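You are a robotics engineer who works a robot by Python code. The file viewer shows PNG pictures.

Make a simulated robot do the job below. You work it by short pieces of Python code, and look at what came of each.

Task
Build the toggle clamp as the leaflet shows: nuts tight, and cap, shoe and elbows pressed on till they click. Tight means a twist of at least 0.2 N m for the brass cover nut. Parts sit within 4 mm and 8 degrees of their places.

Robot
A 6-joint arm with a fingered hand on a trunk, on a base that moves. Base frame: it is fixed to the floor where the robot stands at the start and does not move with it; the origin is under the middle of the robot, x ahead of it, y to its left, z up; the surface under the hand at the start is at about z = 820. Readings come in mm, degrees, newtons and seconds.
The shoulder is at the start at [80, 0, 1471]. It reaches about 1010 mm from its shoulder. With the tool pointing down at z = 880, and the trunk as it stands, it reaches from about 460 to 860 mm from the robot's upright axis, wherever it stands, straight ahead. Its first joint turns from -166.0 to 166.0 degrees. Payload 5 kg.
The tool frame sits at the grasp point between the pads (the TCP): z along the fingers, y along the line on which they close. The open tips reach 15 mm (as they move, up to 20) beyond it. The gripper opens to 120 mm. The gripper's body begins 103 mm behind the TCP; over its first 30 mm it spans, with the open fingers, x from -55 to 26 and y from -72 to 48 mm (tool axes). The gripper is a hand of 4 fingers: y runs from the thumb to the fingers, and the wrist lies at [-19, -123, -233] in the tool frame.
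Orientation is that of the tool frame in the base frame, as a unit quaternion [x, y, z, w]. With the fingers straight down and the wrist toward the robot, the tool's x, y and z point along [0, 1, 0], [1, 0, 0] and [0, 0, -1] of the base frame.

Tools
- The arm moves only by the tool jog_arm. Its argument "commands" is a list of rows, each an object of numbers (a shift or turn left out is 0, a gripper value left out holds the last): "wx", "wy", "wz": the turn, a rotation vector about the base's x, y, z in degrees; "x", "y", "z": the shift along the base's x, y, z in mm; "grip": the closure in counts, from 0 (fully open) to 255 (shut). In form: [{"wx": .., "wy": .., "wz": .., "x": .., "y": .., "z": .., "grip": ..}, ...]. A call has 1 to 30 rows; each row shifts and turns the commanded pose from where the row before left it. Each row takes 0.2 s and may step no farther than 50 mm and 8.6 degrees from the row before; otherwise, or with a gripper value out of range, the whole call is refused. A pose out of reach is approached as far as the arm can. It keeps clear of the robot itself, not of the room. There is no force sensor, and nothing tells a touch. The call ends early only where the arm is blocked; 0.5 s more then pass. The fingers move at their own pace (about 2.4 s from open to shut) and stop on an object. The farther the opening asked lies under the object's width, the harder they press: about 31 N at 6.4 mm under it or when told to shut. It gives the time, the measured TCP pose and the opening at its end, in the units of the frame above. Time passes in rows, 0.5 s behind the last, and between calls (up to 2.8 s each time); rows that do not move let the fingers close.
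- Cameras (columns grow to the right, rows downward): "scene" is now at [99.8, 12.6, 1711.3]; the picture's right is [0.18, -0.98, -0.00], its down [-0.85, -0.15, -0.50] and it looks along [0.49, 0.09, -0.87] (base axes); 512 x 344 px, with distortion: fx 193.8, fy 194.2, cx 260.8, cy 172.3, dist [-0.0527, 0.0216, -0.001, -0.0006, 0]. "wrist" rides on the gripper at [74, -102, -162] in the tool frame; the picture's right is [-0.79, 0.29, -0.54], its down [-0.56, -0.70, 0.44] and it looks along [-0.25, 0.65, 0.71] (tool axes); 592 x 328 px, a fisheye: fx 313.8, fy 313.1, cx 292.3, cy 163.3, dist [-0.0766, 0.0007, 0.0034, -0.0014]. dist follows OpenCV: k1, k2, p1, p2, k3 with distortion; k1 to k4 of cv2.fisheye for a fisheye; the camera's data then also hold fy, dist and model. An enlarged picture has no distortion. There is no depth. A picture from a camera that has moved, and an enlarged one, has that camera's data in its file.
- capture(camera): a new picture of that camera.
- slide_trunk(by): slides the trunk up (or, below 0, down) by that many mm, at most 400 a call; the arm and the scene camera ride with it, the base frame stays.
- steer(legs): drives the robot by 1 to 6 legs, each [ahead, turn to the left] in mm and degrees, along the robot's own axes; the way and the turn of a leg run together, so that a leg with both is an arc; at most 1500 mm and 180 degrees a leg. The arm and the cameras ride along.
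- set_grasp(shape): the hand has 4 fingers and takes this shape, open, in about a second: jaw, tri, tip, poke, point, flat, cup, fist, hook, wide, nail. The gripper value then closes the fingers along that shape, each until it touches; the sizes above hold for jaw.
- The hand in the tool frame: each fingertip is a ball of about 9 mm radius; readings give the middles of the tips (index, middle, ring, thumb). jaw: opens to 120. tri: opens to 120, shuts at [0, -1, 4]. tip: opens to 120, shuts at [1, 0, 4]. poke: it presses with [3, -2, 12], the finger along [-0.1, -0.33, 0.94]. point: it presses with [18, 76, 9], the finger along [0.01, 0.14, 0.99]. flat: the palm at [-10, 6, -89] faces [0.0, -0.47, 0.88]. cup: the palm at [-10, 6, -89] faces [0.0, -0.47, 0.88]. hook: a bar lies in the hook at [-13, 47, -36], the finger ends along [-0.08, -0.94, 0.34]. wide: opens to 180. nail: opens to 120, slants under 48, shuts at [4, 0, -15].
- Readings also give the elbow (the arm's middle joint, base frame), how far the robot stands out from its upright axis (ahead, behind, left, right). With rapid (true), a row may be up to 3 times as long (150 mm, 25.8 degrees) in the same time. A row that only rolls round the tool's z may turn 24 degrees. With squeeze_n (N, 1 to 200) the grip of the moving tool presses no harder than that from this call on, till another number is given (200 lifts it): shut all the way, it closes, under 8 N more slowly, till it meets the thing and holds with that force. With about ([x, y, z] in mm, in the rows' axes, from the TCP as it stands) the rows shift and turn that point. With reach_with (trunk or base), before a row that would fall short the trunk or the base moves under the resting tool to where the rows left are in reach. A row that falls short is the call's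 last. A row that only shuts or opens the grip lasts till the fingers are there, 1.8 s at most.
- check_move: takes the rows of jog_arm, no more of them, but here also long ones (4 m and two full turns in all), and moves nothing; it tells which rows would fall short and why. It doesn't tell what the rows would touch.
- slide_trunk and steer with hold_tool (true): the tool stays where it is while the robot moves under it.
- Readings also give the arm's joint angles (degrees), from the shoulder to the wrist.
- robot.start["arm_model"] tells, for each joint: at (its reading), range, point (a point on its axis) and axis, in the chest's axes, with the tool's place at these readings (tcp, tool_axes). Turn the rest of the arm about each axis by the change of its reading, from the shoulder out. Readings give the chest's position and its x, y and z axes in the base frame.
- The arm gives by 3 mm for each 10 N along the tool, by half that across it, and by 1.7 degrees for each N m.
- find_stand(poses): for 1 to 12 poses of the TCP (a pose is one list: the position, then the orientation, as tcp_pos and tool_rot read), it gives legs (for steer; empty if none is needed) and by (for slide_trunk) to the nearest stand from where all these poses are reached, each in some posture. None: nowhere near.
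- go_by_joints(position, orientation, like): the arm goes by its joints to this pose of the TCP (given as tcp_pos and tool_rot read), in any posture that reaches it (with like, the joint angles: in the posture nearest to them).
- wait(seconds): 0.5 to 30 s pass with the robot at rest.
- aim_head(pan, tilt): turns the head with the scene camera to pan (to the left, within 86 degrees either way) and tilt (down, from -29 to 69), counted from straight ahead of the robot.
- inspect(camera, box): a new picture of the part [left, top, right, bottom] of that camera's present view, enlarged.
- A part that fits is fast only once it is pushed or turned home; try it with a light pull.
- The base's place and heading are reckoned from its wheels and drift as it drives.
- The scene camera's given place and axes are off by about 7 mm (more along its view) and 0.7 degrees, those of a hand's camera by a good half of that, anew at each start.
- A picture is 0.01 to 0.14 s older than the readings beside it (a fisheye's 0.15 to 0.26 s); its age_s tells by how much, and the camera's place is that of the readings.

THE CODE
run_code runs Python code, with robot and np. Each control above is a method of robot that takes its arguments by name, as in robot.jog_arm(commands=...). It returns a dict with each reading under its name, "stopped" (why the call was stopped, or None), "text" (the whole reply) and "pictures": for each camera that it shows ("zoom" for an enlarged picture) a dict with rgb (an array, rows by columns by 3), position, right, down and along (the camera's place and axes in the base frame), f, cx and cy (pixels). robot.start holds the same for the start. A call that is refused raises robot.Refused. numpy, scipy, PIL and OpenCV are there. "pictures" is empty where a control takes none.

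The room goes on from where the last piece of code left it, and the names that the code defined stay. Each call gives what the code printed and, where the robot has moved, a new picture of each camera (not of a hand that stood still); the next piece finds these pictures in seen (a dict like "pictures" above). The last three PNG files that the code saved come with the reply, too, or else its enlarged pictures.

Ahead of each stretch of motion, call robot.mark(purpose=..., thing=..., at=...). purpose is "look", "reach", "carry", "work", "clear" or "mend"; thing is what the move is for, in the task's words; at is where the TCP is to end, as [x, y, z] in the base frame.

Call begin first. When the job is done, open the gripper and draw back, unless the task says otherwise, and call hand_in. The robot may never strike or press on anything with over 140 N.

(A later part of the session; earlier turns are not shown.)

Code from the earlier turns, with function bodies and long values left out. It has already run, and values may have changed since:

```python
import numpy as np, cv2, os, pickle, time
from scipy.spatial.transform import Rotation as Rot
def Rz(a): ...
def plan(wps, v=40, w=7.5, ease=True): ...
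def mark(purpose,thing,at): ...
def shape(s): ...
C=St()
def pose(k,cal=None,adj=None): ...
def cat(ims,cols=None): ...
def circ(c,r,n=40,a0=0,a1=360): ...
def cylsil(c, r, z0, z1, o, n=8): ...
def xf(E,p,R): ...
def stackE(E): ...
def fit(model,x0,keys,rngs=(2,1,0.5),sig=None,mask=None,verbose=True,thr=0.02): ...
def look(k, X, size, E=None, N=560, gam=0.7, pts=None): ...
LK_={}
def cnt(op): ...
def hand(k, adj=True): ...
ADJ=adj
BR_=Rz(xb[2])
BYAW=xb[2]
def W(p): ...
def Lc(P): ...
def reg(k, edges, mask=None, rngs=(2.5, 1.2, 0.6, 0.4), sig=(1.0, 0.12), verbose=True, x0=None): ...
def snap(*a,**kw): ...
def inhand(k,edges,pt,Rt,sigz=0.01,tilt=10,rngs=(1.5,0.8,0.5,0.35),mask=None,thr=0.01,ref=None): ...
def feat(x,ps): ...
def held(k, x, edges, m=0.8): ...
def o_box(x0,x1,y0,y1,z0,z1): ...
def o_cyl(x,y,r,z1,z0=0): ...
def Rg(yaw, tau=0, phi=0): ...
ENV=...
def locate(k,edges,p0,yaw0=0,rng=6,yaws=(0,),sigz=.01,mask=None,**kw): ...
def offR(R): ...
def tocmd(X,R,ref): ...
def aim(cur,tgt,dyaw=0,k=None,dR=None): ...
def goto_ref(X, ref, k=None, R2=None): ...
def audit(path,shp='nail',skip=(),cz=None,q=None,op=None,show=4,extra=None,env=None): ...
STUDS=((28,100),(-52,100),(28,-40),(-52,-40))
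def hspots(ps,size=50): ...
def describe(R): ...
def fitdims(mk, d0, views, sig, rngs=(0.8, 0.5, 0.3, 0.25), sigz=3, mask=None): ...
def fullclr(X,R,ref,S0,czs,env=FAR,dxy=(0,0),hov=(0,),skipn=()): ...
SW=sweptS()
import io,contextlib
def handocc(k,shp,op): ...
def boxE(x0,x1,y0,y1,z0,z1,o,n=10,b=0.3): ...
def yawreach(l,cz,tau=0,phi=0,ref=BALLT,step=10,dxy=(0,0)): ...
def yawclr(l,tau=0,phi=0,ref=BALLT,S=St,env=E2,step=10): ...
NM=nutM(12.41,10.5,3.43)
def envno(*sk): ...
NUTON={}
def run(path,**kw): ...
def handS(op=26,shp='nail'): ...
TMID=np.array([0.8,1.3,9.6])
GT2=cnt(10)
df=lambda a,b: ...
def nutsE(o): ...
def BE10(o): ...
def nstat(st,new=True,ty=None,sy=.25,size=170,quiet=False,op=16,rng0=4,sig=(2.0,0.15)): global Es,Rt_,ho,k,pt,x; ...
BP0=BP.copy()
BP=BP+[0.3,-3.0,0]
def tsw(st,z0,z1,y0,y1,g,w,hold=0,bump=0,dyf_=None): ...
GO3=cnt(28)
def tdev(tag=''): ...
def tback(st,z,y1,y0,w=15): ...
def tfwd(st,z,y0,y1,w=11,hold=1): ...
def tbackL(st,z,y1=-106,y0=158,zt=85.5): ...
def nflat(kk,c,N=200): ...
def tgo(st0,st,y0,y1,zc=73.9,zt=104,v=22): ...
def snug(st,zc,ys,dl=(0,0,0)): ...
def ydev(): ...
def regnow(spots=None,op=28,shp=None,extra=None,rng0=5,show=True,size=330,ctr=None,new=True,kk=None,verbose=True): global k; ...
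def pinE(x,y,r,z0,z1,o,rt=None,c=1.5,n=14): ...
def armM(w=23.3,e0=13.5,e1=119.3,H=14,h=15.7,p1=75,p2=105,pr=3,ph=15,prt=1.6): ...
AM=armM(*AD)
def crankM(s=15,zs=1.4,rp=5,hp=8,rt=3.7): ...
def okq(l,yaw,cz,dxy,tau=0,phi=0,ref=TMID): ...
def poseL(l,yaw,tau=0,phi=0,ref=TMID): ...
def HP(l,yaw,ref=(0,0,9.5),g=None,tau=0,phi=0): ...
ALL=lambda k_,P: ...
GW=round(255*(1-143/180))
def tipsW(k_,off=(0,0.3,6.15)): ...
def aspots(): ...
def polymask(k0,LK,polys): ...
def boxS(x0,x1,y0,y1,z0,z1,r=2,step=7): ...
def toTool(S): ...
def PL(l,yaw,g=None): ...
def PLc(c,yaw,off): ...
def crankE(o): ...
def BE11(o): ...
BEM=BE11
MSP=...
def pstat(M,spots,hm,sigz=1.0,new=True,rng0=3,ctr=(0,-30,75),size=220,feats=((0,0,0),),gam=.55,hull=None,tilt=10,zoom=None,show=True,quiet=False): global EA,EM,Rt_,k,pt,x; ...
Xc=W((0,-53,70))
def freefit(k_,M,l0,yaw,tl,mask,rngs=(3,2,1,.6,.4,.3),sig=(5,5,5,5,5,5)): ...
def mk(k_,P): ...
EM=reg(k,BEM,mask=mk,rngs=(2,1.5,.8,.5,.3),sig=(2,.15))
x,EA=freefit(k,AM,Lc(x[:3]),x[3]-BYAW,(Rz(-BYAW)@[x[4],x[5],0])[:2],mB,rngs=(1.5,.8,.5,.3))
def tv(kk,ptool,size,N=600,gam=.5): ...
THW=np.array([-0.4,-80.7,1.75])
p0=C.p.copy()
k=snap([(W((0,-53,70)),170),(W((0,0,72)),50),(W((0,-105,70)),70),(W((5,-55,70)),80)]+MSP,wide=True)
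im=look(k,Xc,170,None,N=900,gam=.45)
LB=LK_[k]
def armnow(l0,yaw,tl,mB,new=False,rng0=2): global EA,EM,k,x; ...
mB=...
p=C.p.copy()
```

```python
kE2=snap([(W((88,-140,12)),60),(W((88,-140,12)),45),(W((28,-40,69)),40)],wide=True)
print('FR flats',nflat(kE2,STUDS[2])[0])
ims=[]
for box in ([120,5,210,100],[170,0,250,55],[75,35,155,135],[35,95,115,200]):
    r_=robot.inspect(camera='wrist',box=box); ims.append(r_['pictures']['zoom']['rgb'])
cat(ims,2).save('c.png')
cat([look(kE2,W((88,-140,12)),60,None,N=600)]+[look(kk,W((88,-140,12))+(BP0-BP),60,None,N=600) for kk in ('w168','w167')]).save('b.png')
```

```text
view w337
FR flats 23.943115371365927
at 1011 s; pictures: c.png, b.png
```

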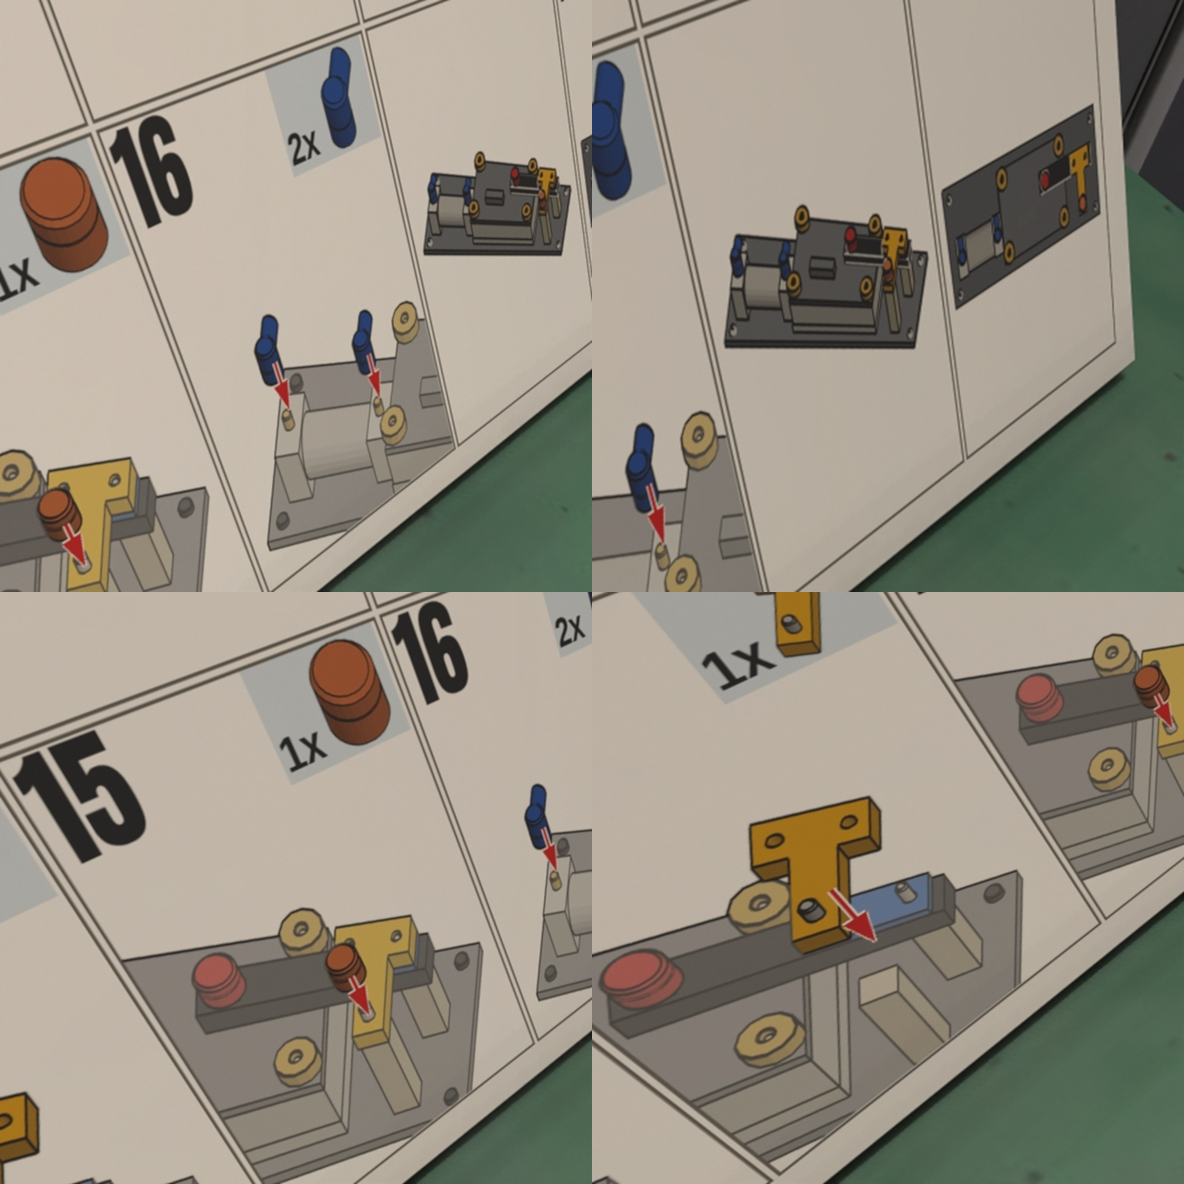

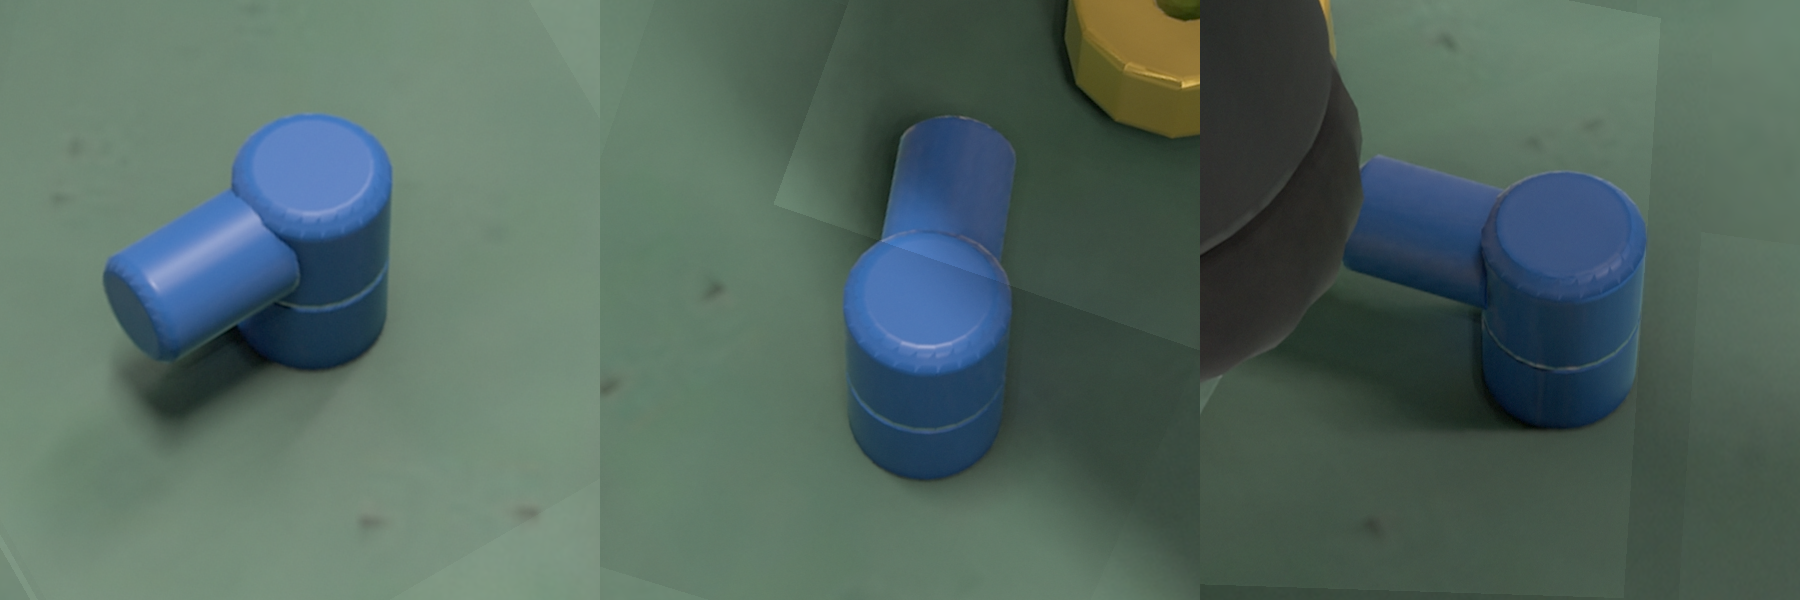

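```python
def capM(r=11,H=16,c=1.5,zl=9,rt=9.3):
    def f(o):
        a=np.degrees(np.arctan2(o[1],o[0]))
        return [circ([0,0,-c],r,28,a+100,a+260),circ([0,0,-H+.3],r,28,a-75,a+75)]+cylsil([0,0],r,-H+.5,-c,o,8)
    return f
def fitcyl(l0,r0,H0,views):
    xs={}
    for kk in views:
        with contextlib.redirect_stdout(io.StringIO()): x_,xt,E=locate(kk,capM(r0,H0),W((*l0,H0)),0,rng=6,mask=ALL)
        xs[kk]=x_
    m,x0,sg,ks=fitdims(capM,[r0,H0,1.5],xs,[1,3,.3],sigz=.7); sg[3+3::4]=.01
    xx=fit(m,x0,ks,rngs=(1.5,.8,.5,.3,.25),sig=sg,mask=ALL,thr=.01,verbose=False); print(xx[:3].round(2),[Lc(xx[3+4*i:6+4*i]).round(1).tolist() for i in range(len(ks))])
    return xx,[look(kk,xx[3+4*i:6+4*i]-[0,0,H0/2],40,m(xx,kk),N=380) for i,kk in enumerate(ks)]
reg('w307',BE10,rngs=(3,1.5,.8,.5,.3),sig=(2,.15),mask=handocc('w307','tri',28),verbose=False)
xc,i1=fitcyl((8,271),11,16,['w327','w320','w307','w325'])
xs_,i2=fitcyl((-30,357),10,20,['w327','w307'])
cat(i1+i2,3).save('a.png')
```

```text
[10.83 15.    1.54] [[10.9, 272.4, 16.4], [11.9, 272.6, 15.2], [9.1, 271.5, 16.3], [10.4, 272.8, 16.0]]
[ 9.79 18.39  1.52] [[-27.7, 356.9, 20.3], [-30.2, 356.1, 19.6]]
at 1011 s; pictures: a.png
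```

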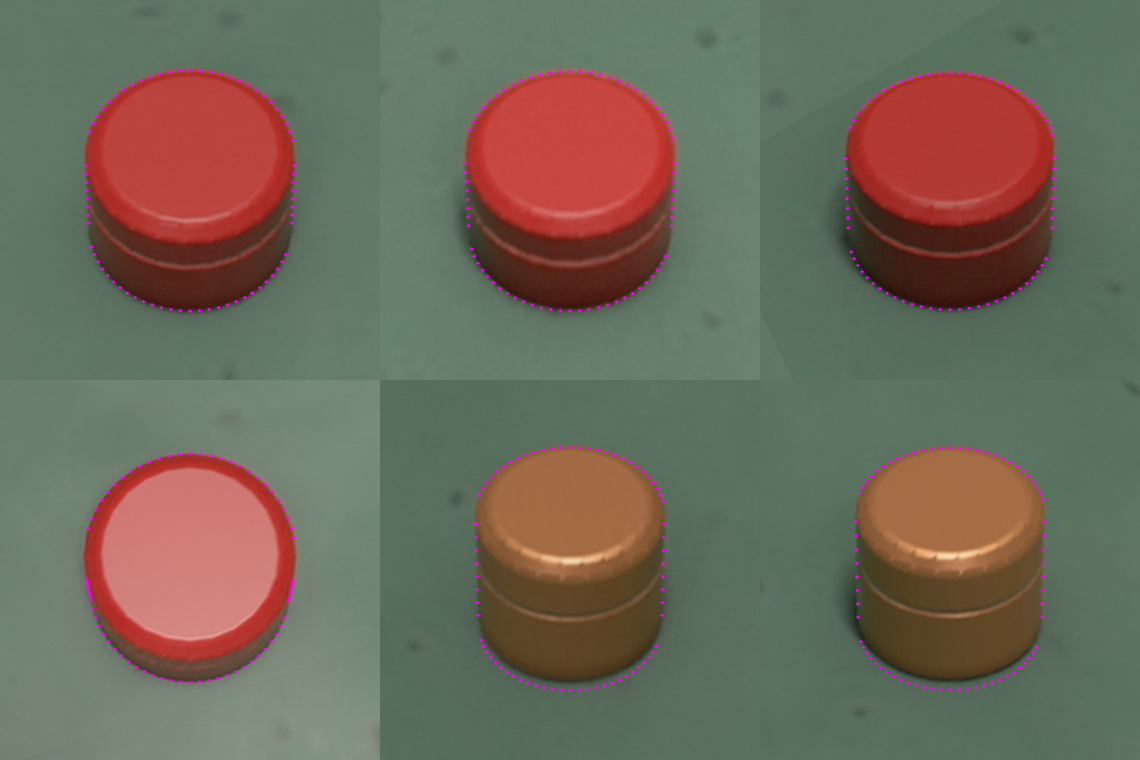

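```python
ENV['arm']=o_box(-12,12,-120,14,56.75,70.75); ENV['armpins']=o_box(-3,3,-108,-72,70,86.5)
CAP=(11,272.5)
ENV['cap']=o_cyl(*CAP,11,15)
S3=handS(30,'tri')
print(yawreach((*CAP,11),1551,ref=TMID)); print(yawclr((*CAP,11),ref=TMID,S=S3,env=envno('cap','table')))
print(yawreach((0,0,82),1551,ref=TMID)); print(yawreach((0,0,110),1551,ref=TMID)); print(yawclr((0,0,82),ref=TMID,S=S3,env=envno('crank','arm')))
for yw in (-30,0,30,60): print(yw,okq((*CAP,11),yw,1551,(0,0))[1].round(),okq((0,0,82),yw,1551,(0,0))[1].round(),fullclr(W((*CAP,11)),Rg(yw+BYAW),TMID,S3,(1551,),env=envno('cap','table'))[2])
print(NM is not None, GO3, GT2, cnt(30))
```

```text
.|.........|.########|#########|####.....|
('#|###oxxoxx|ooxx#####|#####ooo#|#########|', {('index', 'cyl'), ('ring', 'cyl'), ('thumb', 'cyl'), ('mid', 'cyl')})
.|.......##|#########|#########|###......|
.|........#|#########|#########|##.......|
('#|#########|#########|#########|#########|', set())
-30 [-51.  16.  64. -38. -75.  87.] [-18.  -9. 105. -27. -70.  49.] [(8.4, 'ring', 'cyl'), (11.7, 'mid', 'base'), (14.2, 'thumb', 'shim')]
0 [-46.   7.  75. -29. -57.  54.] [ -6. -12. 107.  -2. -59.   4.] [(10.7, 'thumb', 'shim'), (13.0, 'ring', 'cyl'), (21.9, 'mid', 'base')]
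30 [-37.   5.  78.  -4. -46.   6.] [  4.  -8. 104.  23. -67. -41.] [(15.1, 'thumb', 'shim'), (17.9, 'thumb', 'cyl'), (18.6, 'thumb', 'base')]
60 [-29.   9.  73.  25. -53. -44.] [  9.   1.  95.  35. -84. -72.] [(3.6, 'thumb', 'cyl'), (8.5, 'thumb', 'base'), (14.9, 'thumb', 'port2')]
True 197.0 236.0 193.0
at 1011 s; pictures: none, as the robot has not moved
```

```python
mark('clear','black arm',C.p+[0,0,30])
p0=C.p.copy()
r=run([(p0+BR_@[0,2,6],C.R,GW),(p0+BR_@[0,6,18],C.R,GW),(p0+BR_@[0,14,32],C.R,GW)])
print(fullclr(C.p+offR(C.R),C.R,np.zeros(3),SW,(),env=ENV))
shape('tri'); SHP='tri'
GC=cnt(28); CREF=np.array([0.8,2.3,9.6])
wps=[HP((0,60,125),-45,CREF,GC),HP((10,220,105),15,CREF,GC),HP((*CAP,62),22,CREF,GC),HP((*CAP,36),22,CREF,GC)]
pa=plan(wps,30,8); audit(pa,'tri',op=28,show=5); audit(pa[:8],'tri',op=110,show=3)
```

```text
t 1012.0 tcp [496.6, 10.2, 933.7] yaw -87.0 dev [-0.5  0.7  0.9] [ 0.21 -0.67  0.19] open 143.7 elb [143.7, 22.3, 1148.1] q [ -19    4   95  -37 -106   97] stop None
(12.2, None, [(12.2, 'index', 'armpins'), (20.3, 'thumb', 'crank'), (22.5, 'sweep', 'postN')], None)
tri 111.8 [[12.0, 69.1, 4.2], [-11.1, 70.4, 4.9], [-32.7, -8.3, -61.9], [-0.6, -68.5, 1.8]]
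margins [123.9  62.4  41.  126.1   9.4  77. ] err 0.00 max step [2.5 1.9 5.2 4.2 3.7 7.5]
rows 19 [(14.7, 'mid', 'cap', 18), (15.4, 'mid', 'armpins', 0), (21.1, 'thumb', 'crank', 0), (24.1, 'thumb', 'cyl', 15), (25.6, 'thumb', 'table', 18)]
margins [130.7  62.7  41.  126.1   9.4  77. ] err 0.00 max step [2.5 1.5 2.3 1.6 3.7 4.9]
rows 8 [(13.0, 'mid', 'armpins', 0), (26.1, 'thumb', 'crank', 0), (28.4, 'mid', 'arm', 0)]
at 1013 s; pictures: scene, wrist
```

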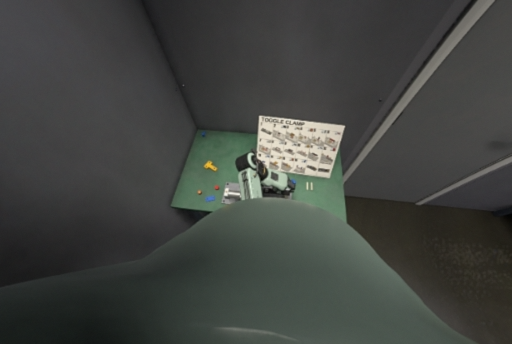

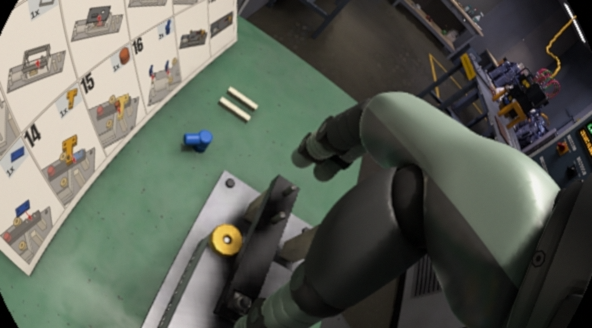

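```python
mark('reach','red cap',W((*CAP,11)))
r=run(pa+[pa[-1]]*2)
CM=capM(10.9,15,1.5)
k=snap([(W((*CAP,8)),45),(W((-53,294,3)),80),(W((-28,357,8)),50),(W((140,345,8)),100),(W((360,443,12)),70)],wide=True); kC=k
ho=handocc(k,'tri',28)
x,xt,E=locate(k,CM,W((*CAP,15.5)),0,rng=5,mask=ho)
print(C.r['fingertips'])
cat([look(k,x[:3],70,E,N=600,pts=tipsW(k)),look(k,W((360,443,12)),70,None,N=600)]).save('a.png')
```

```text
t 1017.4 tcp [491.5, 327.5, 860.5] yaw 24.9 dev [ 1.  -0.4 -0.9] [0.6 0.3 0.1] open 26.6 elb [125.3, 41.0, 1146.8] q [-40   4  84 -10 -52  19] stop None
view w338
x [490.63 331.49 831.91  -0.    -0.    -0.  ] sd [ 0.05  0.04  0.01 30.    0.    0.  ]
  w338 53/72 med 0.05
  local [ 11.22 274.2   15.5 ] yaw -2.81 tool [ 3.22  1.3  28.91]
[[11.2, 22.7, 4.0], [-11.1, 22.9, 4.0], [-33.3, -8.4, -65.2], [0.6, -24.1, 4.1]]
at 1017 s; pictures: scene, wrist, a.png
```

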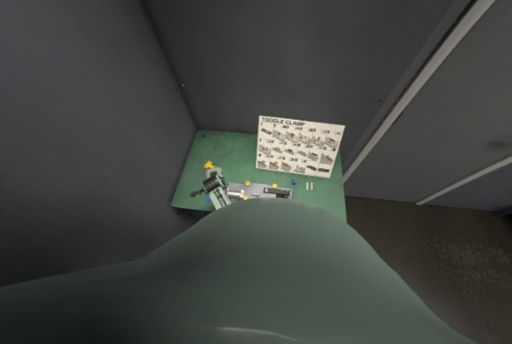

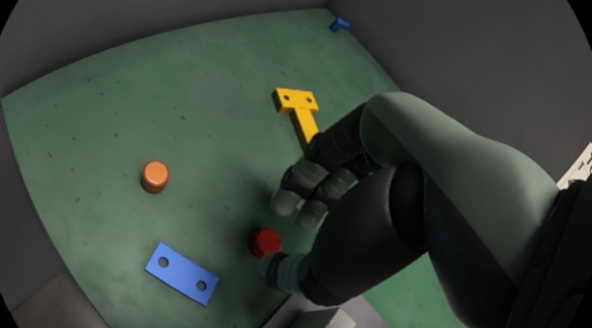

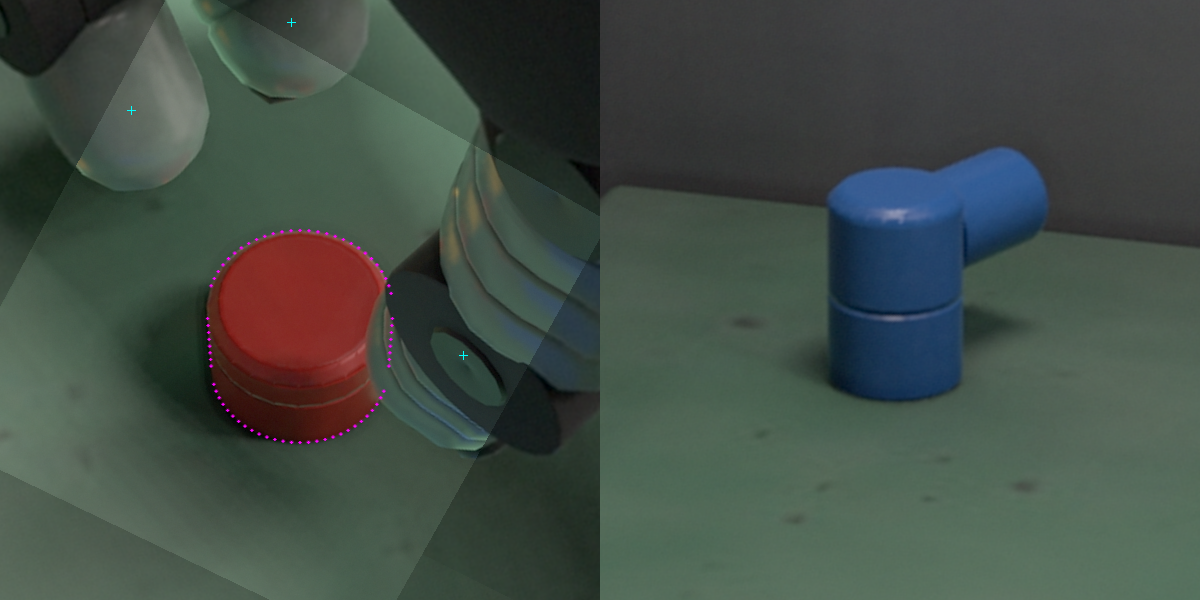

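```python
x,xt,E=locate(k,CM,W((11.2,274.2,15)),0,rng=2,mask=ho)
p,R=goto_ref(x[:3],np.array([0.8,2.0,5.5]),k)
r=run([(p+[0,0,z],R,GC) for z in (17,9,3,0,0,0)])
k=snap([(x[:3],45)],wide=False); ho=handocc(k,'tri',28)
x,xt,E=locate(k,CM,x[:3],0,rng=3,mask=ho); print(np.round([Lc(v) for v in tipsW(k)],1))
cat([look(k,x[:3],70,E,N=600,pts=tipsW(k))]).save('a.png')
```

```text
x [490.94 331.46 831.41  -0.    -0.    -0.  ] sd [ 0.04  0.04  0.01 30.    0.    0.  ]
  w338 53/72 med 0.03
  local [ 11.53 274.15  15.  ] yaw -2.81 tool [ 3.04  1.57 29.41]
t 1018.7 tcp [487.6, 330.7, 837.9] yaw 24.9 dev [-1.4  0.7  0.4] [0.6 0.3 0.1] open 26.6 elb [130.5, 44.5, 1147.7] q [-40   4  79 -11 -48  20] stop None
view w339
x [490.36 331.85 831.41   0.     0.    -0.  ] sd [ 0.05  0.04  0.01 30.    0.    0.  ]
  w339 54/72 med 0.04
  local [ 10.98 274.57  15.  ] yaw -2.81 tool [0.31 2.32 6.47]
[[ 26.  292.5  11.4]
 [ 34.6 271.9  11.2]
 [ 14.3 238.8  80.1]
 [-13.4 265.1  11.2]]
at 1019 s; pictures: scene, wrist, a.png
```

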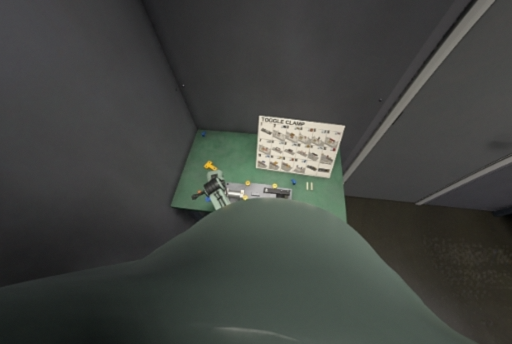

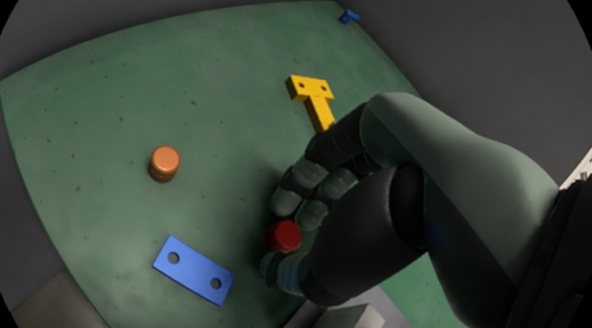

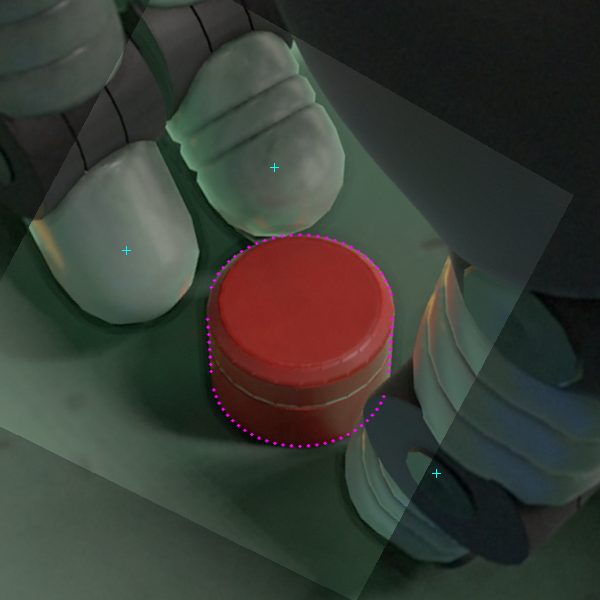

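```python
p=C.p+[0,0,-0.8]; GH=cnt(9)
r=run([(p,C.R,GC),(p,C.R,GH),(p,C.R,GH)],squeeze_n=12)
print(C.r['fingertips'],C.r['opening'])
mark('carry','red cap',W((0,0,90)))
p0=C.p.copy(); r=run([(p0+[0,0,z],C.R,GH) for z in (3,9,17,27,36,36)])
print(C.r['fingertips'],C.r['opening'])
pt=np.array([0.5,2.0,5.8]); Rt_=hand(k)[1].T
k=snap(hspots([(0,0,-6)],45),wide=False)
X=hand(k)[0]+hand(k)[1]@pt
cat([look(k,X-[0,0,5],50,None,N=800)]).save('a.png'); LC=LK_[k]
```

```text
t 1020.4 tcp [488.9, 329.6, 836.3] yaw 24.9 dev [-0.1 -0.4 -0.4] [0.6 0.3 0.1] open 15.3 elb [130.5, 44.5, 1147.7] q [-40   4  79 -11 -48  20] stop None
[[10.4, 12.2, 2.7], [-12.6, 16.1, 3.8], [-34.0, -6.6, -72.8], [0.2, -14.9, 3.0]] 15.3
t 1022.1 tcp [490.1, 330.1, 871.1] yaw 24.9 dev [ 1.1  0.1 -1.6] [0.6 0.3 0.1] open 15.3 elb [126.6, 40.9, 1148.3] q [-40   4  86 -10 -54  19] stop None
[[11.0, 13.6, 4.3], [-12.4, 16.1, 5.3], [-32.6, -6.3, -78.5], [0.9, -16.1, 3.0]] 15.3
view w340
at 1022 s; pictures: scene, wrist, a.png
```

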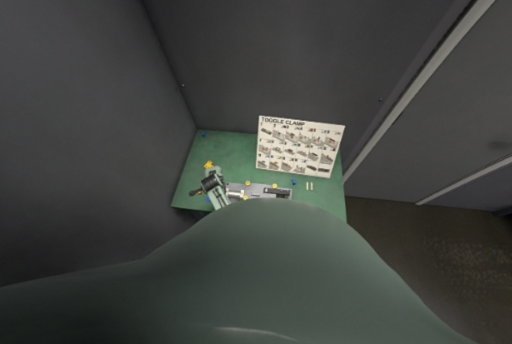

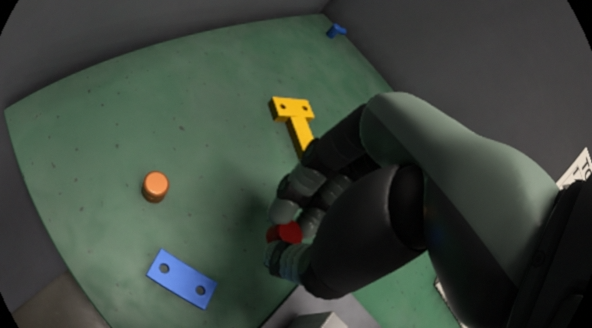

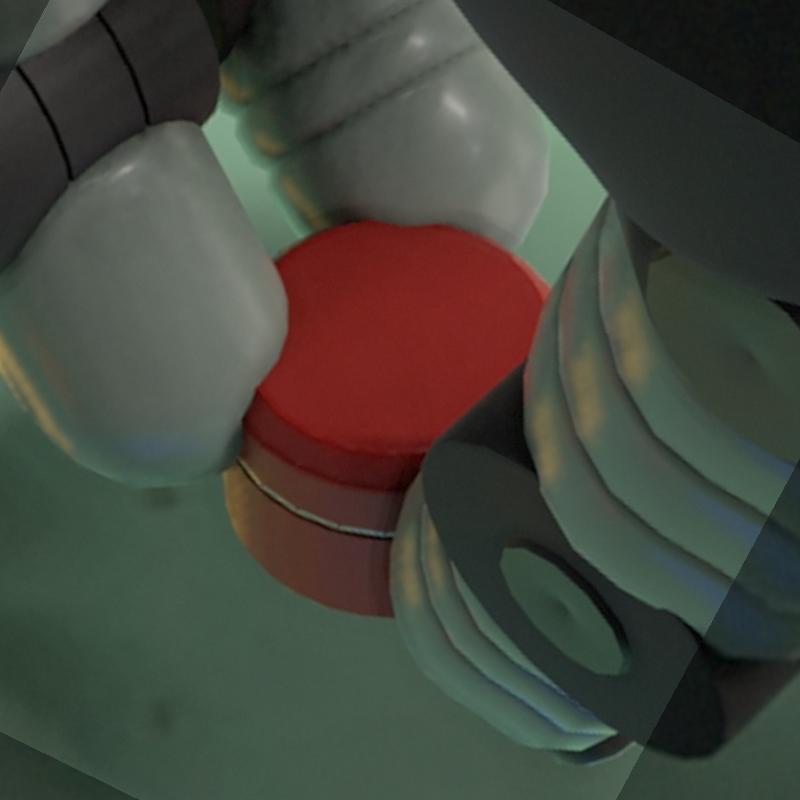

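```python
def capM2(r=10.9,H=15,c=1.5,zl=6.3,rt=9.4):
    def f(o):
        a=np.degrees(np.arctan2(o[1],o[0]))
        return [circ([0,0,-c],r,28,a+100,a+260),circ([0,0,-H+.3],r,28,a-75,a+75),circ([0,0,0],rt,28,a-100,a+100),circ([0,0,-zl],r,24,a-70,a+70)]+cylsil([0,0],r,-H+.5,-c,o,8)
    return f
xs={'w339':x.copy()}
with contextlib.redirect_stdout(io.StringIO()): xs['w338']=locate('w338',CM,W((11.5,274.15,15)),0,rng=2,mask=handocc('w338','tri',28))[0]
m,x0,sg,ks=fitdims(capM2,[10.9,15,1.5,6.3,9.4],xs,[.3,.5,.3,1,.5],sigz=.01); sg[5+3::4]=.01
xx=fit(m,x0,ks,rngs=(.6,.4,.3,.25),sig=sg,mask=lambda k_,P: handocc(k_,'tri',28)(k_,P),thr=.005); CD=xx[:5]; print(CD); CM=capM2(*CD)
mC=polymask(k,LC,[[(-200,-200),(205,120),(275,255),(292,320),(280,360),(250,410),(238,465),(180,492),(-200,492)],[(1200,-300),(430,-20),(612,195),(550,290),(520,362),(425,455),(392,540),(388,620),(420,700),(560,770),(1200,900)],[(250,190),(330,225),(400,229),(445,226),(520,200),(400,0)]])
with contextlib.redirect_stdout(io.StringIO()): x_,xt,E=locate(k,CM,X,0,rng=3,mask=mC)
x,pt,Rt_,EA=inhand(k,CM,xt,Rt_,sigz=.7,mask=mC,rngs=(.8,.5,.3,.25))
P,T=stackE(EA); m_=mC(k,P)
cat([look(k,X-[0,0,5],50,[(P[m_],T[m_])],N=700),look('w339',xs['w339'][:3]-[0,0,5],50,m(xx,'w339'),N=700)]).save('a.png')
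```

```text
x [ 10.98  14.84   1.61   6.07   9.45 490.31 331.78 831.41   0.   490.94 331.4  831.41   0.  ] sd [0.05 0.16 0.14 0.16 0.05 0.08 0.04 0.01 0.01 0.08 0.04 0.01 0.01]
  w339 99/124 med 0.03; w338 88/124 med 0.03
[10.98 14.84  1.61  6.07  9.45]
x [492.93 331.68 865.22   0.04   1.21   3.32] sd [ 0.35  0.13  0.51 30.    0.67  0.64]
  w340 38/124 med 0.02
  tool [-0.08  3.21  5.7 ] local [ 13.53 274.28  48.81] yaw -2.77 tilt [1.21 3.32]
at 1022 s; pictures: a.png
```

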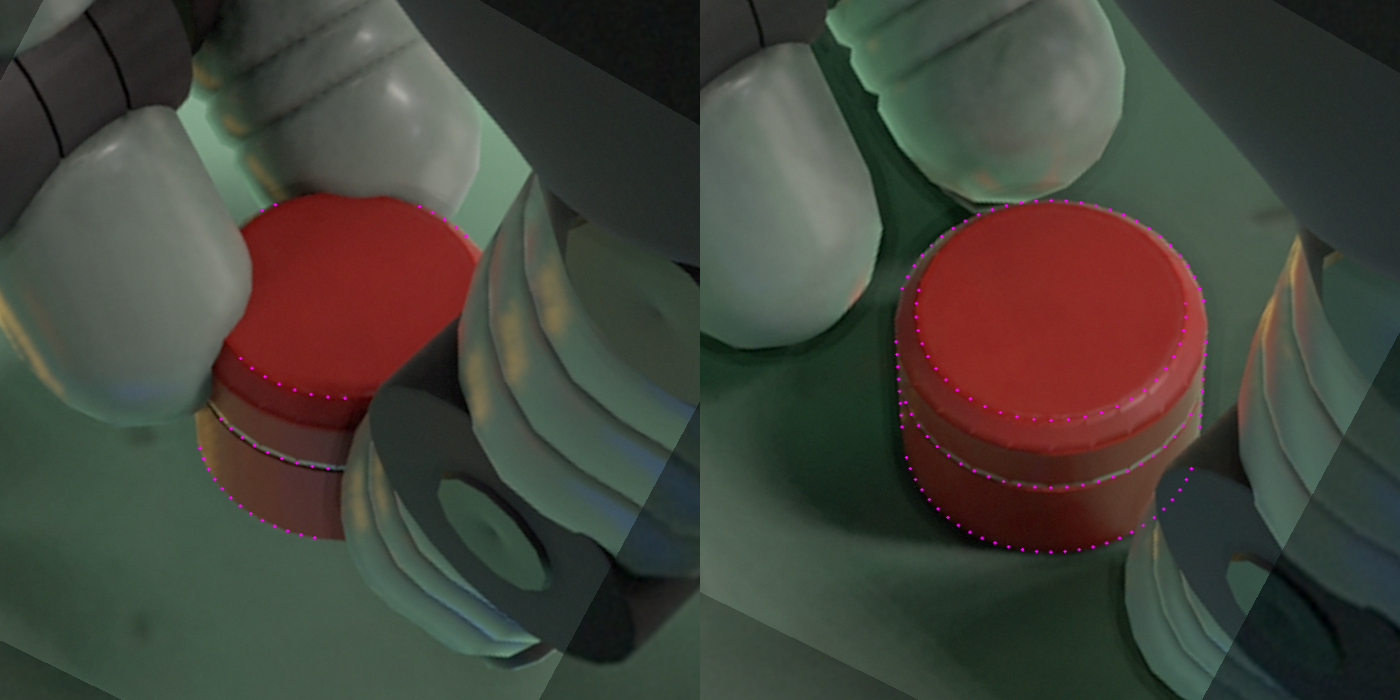

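```python
ENV.pop('cap',None)
def PR(l,hy,g=None):
    # round part upright at l (its top centre), hand yaw about hy
    n=Rt_[:,2]; R0=Rg(hy+BYAW); v=R0@n; ax=np.cross(v,[0,0,1.]); Q=Rot.from_rotvec(ax/max(np.linalg.norm(ax),1e-9)*np.arcsin(np.linalg.norm(ax))).as_matrix(); R=Q@R0
    return tocmd(W(l),R,pt),R,(C.g if g is None else g)
exC=toTool(np.array([[0,0,-7.5,11.]]))
pa=plan([PR((10,250,100),22),PR((3,130,122),22),PR((0,25,118),22),PR((0,0,106),22),PR((0,0,98),22)],28,8)
audit(pa,'tri',op=16,extra=exC,show=5); print(describe(pa[-1][1]))
XARM=np.r_[W((0,0,70.75)),BYAW-0.2,0,0]
def armE(o): return xf(AM(Rz(-0.2).T@(o-[0,0,70.75])),[0,0,70.75],Rz(-0.2))
AH=lambda o: boxE(-12,12,-120,14,-14,0,o)
def occmask(k_,hulls):
    # hulls: (pose x, model, own-test); points of a part itself are not hidden by it
    fs=[(held(k_,x_,M_,m_),own) for x_,M_,m_,own in hulls]
    def f(kk,P):
        L=Lc(P); return np.all([g(kk,P)|own(L) for g,own in fs],axis=0)
    return f
def HULLS():
    H=[(np.r_[W((*c,z)),0,0,0],NM,1.5,(lambda L,c=c:(np.hypot(L[:,0]-c[0],L[:,1]-c[1])<13.5)&(L[:,2]>59))) for c,z in NUTON.items()]
    H.append((XARM,AH,.8,lambda L:((np.abs(L[:,0])<12.7)&(L[:,1]<14.6)&(L[:,1]>-121)&(L[:,2]>56.8))|(L[:,2]>71.5)))
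    return H+EXH
EXH=[]
def BE12(o):
    return BE10(o)+armE(o)+[circ([0,0,79],3.47,16)]
BEM=BE12
def pstat(M,spots,hm,sigz=1.0,new=True,rng0=3,ctr=(0,-30,75),size=220,feats=((0,0,0),),gam=.55,hull=None,tilt=10,zoom=None,show=True,quiet=False,op=16):
    global k,x,pt,Rt_,EA,EM
    pt0,Rt0=pt.copy(),Rt_.copy()
    if new: k=snap(spots+MSP,wide=True)
    ADJ.pop(k,None)
    with contextlib.redirect_stdout(io.StringIO()): x,p_,R_,EA=inhand(k,M,pt,Rt_,sigz=sigz,mask=hm,rngs=(1,.6,.4,.3),tilt=tilt)
    hd=held(k,x,hull or M); oc=occmask(k,HULLS()); ho=handocc(k,SHP,op)
    mk=lambda k_,P: hm(k_,P)&hd(k_,P)&oc(k_,P)&ho(k_,P)
    EM=reg(k,BEM,mask=mk,rngs=[r_ for r_ in (5,3,1.5,.8,.5,.3) if r_<=rng0],verbose=not quiet,sig=(2,.15))
    x,pt,Rt_,EA=inhand(k,M,p_,R_,sigz=.01,mask=hm,rngs=(.4,.3,.25),tilt=tilt)
    print('feat',feat(x,feats).round(2).tolist(),'change',pt-pt0,np.degrees(Rot.from_matrix(Rt_@Rt0.T).as_rotvec()),'hand-cmd',hand(k)[0]-C.p-offR(C.R),'tilt local',(Rz(-BYAW)@[x[4],x[5],0])[:2],'open',C.r['opening'])
    if show:
        P,T=stackE(EM); m=mk(k,P); Pa,Ta=stackE(EA); ma=hm(k,Pa); EE=[(P[m],T[m]),(Pa[ma],Ta[ma])]
        cat([look(k,W(ctr),size,EE,N=800,gam=gam)]+([look(k,W(zoom[0]),zoom[1],EE,N=800,gam=gam)] if zoom else [])).save('a.png')
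```

```text
margins [123.9  54.5  35.2 146.3  52.2 141. ] err 0.00 max step [4.9 2.1 5.4 3.4 2.6 5.3]
rows 14 [(0.5, 'part', 'crank', 13), (8.8, 'part', 'arm', 13), (23.0, 'part', 'frame', 13), (24.2, 'mid', 'nutFR', 13), (29.5, 'thumb', 'port2', 3)]
yaw 22.0 tau -1.8 phi 2.5
at 1022 s; pictures: none, as the robot has not moved
```

```python
r=run(pa+[pa[-1]]*3)
MSP=[(W((*c,62)),55) for c in STUDS]+[(W((-12,30,56)),200),(W((-26,52,62)),80),(W((-51,-90,75)),45),(W((0,-90,72)),70),(W((0,0,72)),55),(W((10,-40,56)),110)]
pstat(CM,hspots([(0,0,-6)],45),mC,sigz=.5,feats=((0,0,-15),),ctr=(0,10,70),size=240,zoom=((0,0,82),65))
```

```text
t 1025.8 tcp [491.0, 57.0, 917.7] yaw 24.8 dev [-0.7  1.4 -1.6] [ 0.41  0.4  -0.05] open 13.7 elb [35.6, 0.4, 1142.4] q [  2 -11 108  18 -62 -31] stop None
view w341
x [-0.73 -0.96  0.57  0.01 -0.02  0.16] sd [0.21 0.23 0.14 0.05 0.06 0.02]
  w341 388/1048 med 0.07
x [493.58  57.58 913.08   0.15  -1.83  -1.2 ] sd [ 0.11  0.11  0.01 30.    0.63  0.69]
  w341 38/124 med 0.03
  tool [0.05 2.51 5.63] local [ 0.74  0.48 96.67] yaw -2.66 tilt [-1.83 -1.2 ]
feat [[1.03, -0.02, 81.68]] change [ 0.13 -0.71 -0.07] [-0.47 -2.61 -0.11] hand-cmd [ 1.43  0.67 -1.34] tilt local [-1.89 -1.1 ] open 13.7
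at 1026 s; pictures: scene, wrist, a.png
```

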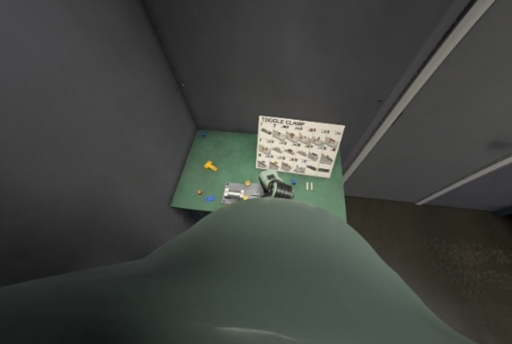

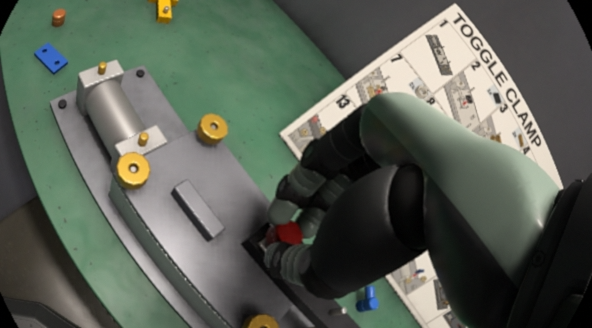

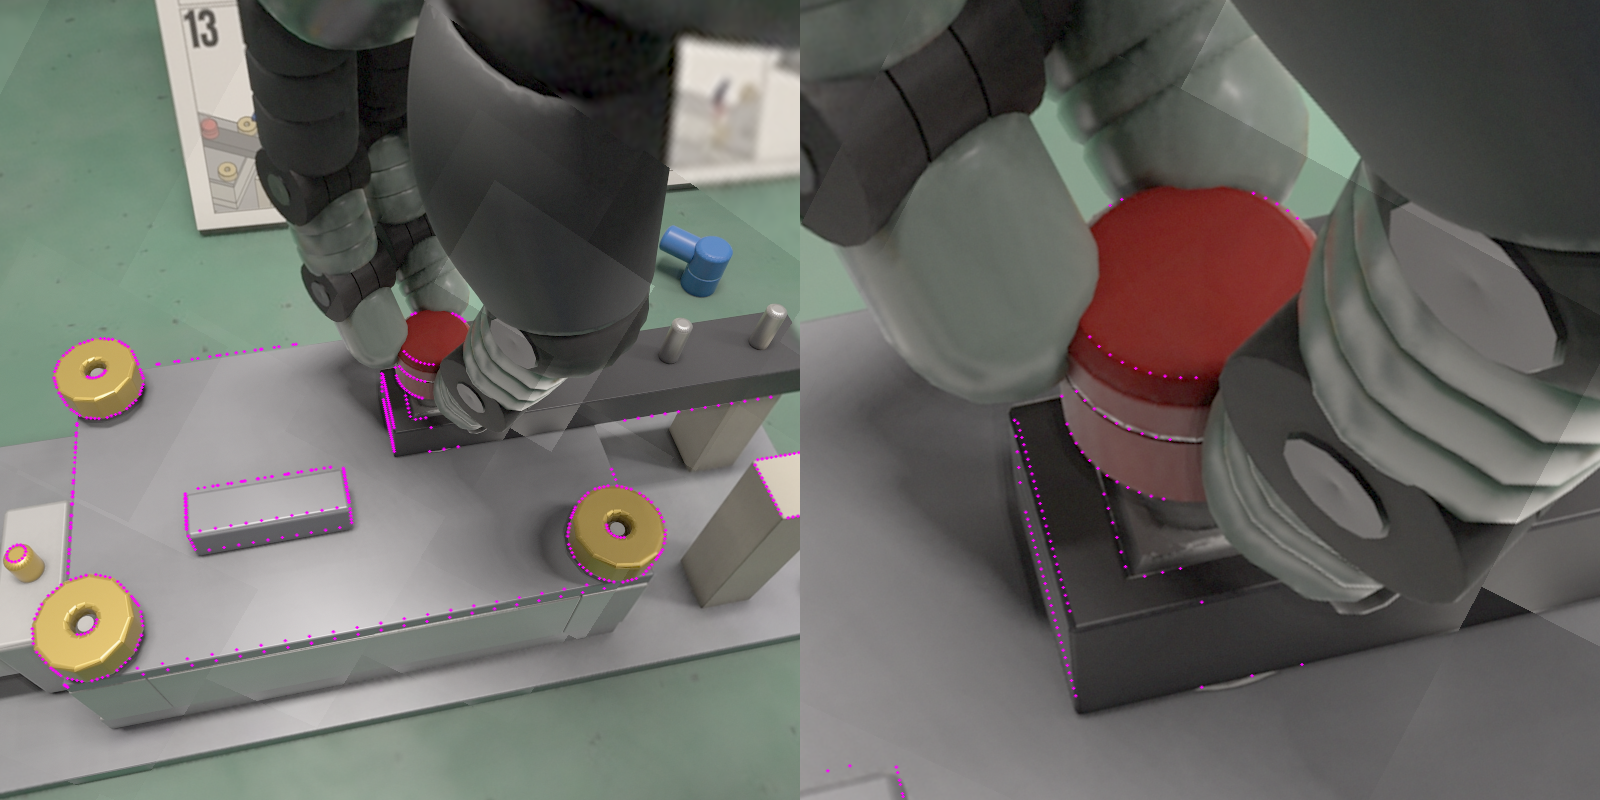

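```python
def dRl(tx,ty,tz=0): return Rot.from_rotvec(np.radians(BR_@[tx,ty,tz])).as_matrix()
cur=feat(x,[[0,0,-15]])[0]
p,R=aim(cur,(-0.1,0,80.6),dR=dRl(1.2,0.7))
mark('work','red cap',p-[0,0,9.6])
r=run([(p,R,GH)]*2+[(p-[0,0,d],R,GH) for d in (1.2,2.4,3.6,4.8,4.8)])
pstat(CM,hspots([(0,0,-6)],45),mC,sigz=.3,feats=((0,0,-15),),ctr=(0,10,70),size=240,zoom=((0,0,80),65),rng0=1.5)
```

```text
t 1027.5 tcp [490.5, 54.5, 912.9] yaw 24.9 dev [-0.3 -0.8 -0.5] [0.21 0.52 0.13] open 13.1 elb [40.7, 0.7, 1146.1] q [  3 -11 107  20 -62 -32] stop None
view w342
x [-1.52 -2.03  0.21  0.57 -0.09  0.01] sd [0.2  0.23 0.13 0.05 0.06 0.03]
  w342 430/1048 med 0.10
x [492.55  55.23 908.16   0.03   2.98  -1.22] sd [ 0.12  0.13  0.01 30.    0.74  0.75]
  w342 37/124 med 0.04
  tool [0.05 2.31 5.57] local [-0.41 -1.82 91.75] yaw -2.78 tilt [ 2.98 -1.22]
feat [[-0.05, -1.06, 76.77]] change [-0.   -0.2  -0.06] [-2.13  2.49  0.1 ] hand-cmd [ 1.48 -1.33 -0.4 ] tilt local [ 2.92 -1.37] open 13.1
at 1028 s; pictures: scene, wrist, a.png
```

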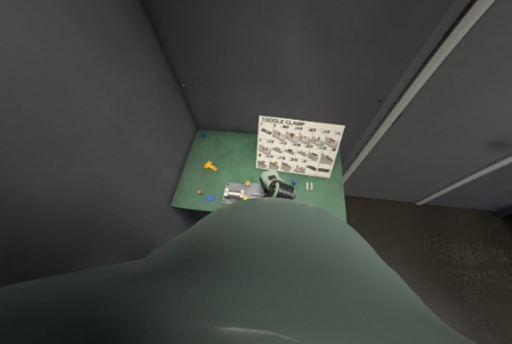

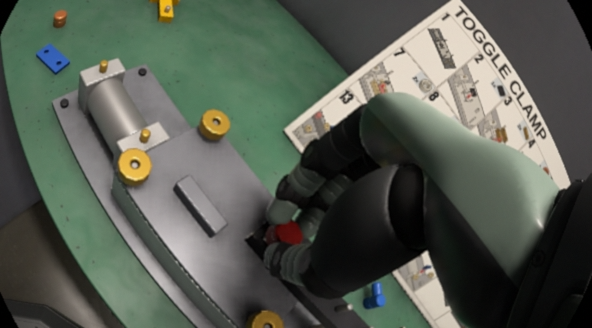

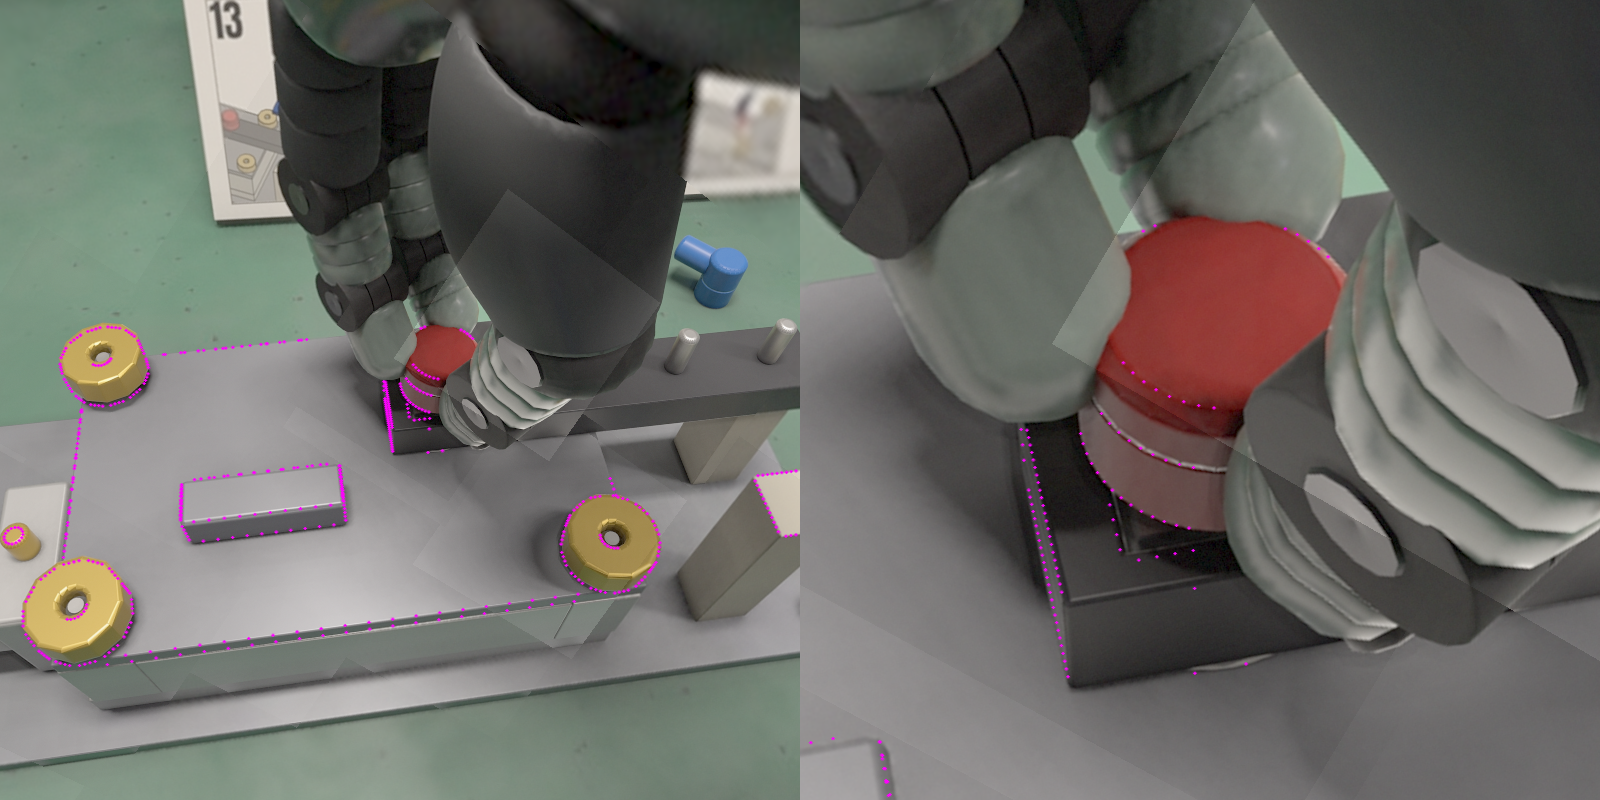

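```python
p=C.p+BR_@[0,1.1,0]
r=run([(p,C.R,GH)]+[(p-[0,0,d],C.R,GH) for d in (1.3,2.6,3.9,5.2,5.2)])
pstat(CM,hspots([(0,0,-6)],45),mC,sigz=.3,feats=((0,0,-15),),ctr=(0,10,70),size=240,zoom=((0,0,78),65),rng0=3)
```

```text
t 1028.8 tcp [490.4, 56.0, 909.2] yaw 24.9 dev [-0.3 -0.4  1. ] [0.21 0.52 0.13] open 12.3 elb [37.2, 1.7, 1142.2] q [  3 -11 106  20 -61 -32] stop None
view w343
x [-0.95 -0.42 -0.09 -0.05 -0.02  0.11] sd [0.21 0.25 0.13 0.06 0.06 0.03]
  w343 390/1048 med 0.07
x [492.05  57.   903.72   0.06   0.92  -1.46] sd [ 0.12  0.12  0.01 30.    0.7   0.76]
  w343 39/124 med 0.03
  tool [0.55 2.31 5.48] local [-0.83 -0.03 87.3 ] yaw -2.75 tilt [ 0.92 -1.46]
feat [[-0.43, 0.19, 72.31]] change [ 0.5  0.  -0.1] [ 0.33 -1.46  0.01] hand-cmd [ 1.3  -1.06  0.27] tilt local [ 0.85 -1.5 ] open 12.3
at 1029 s; pictures: scene, wrist, a.png
```

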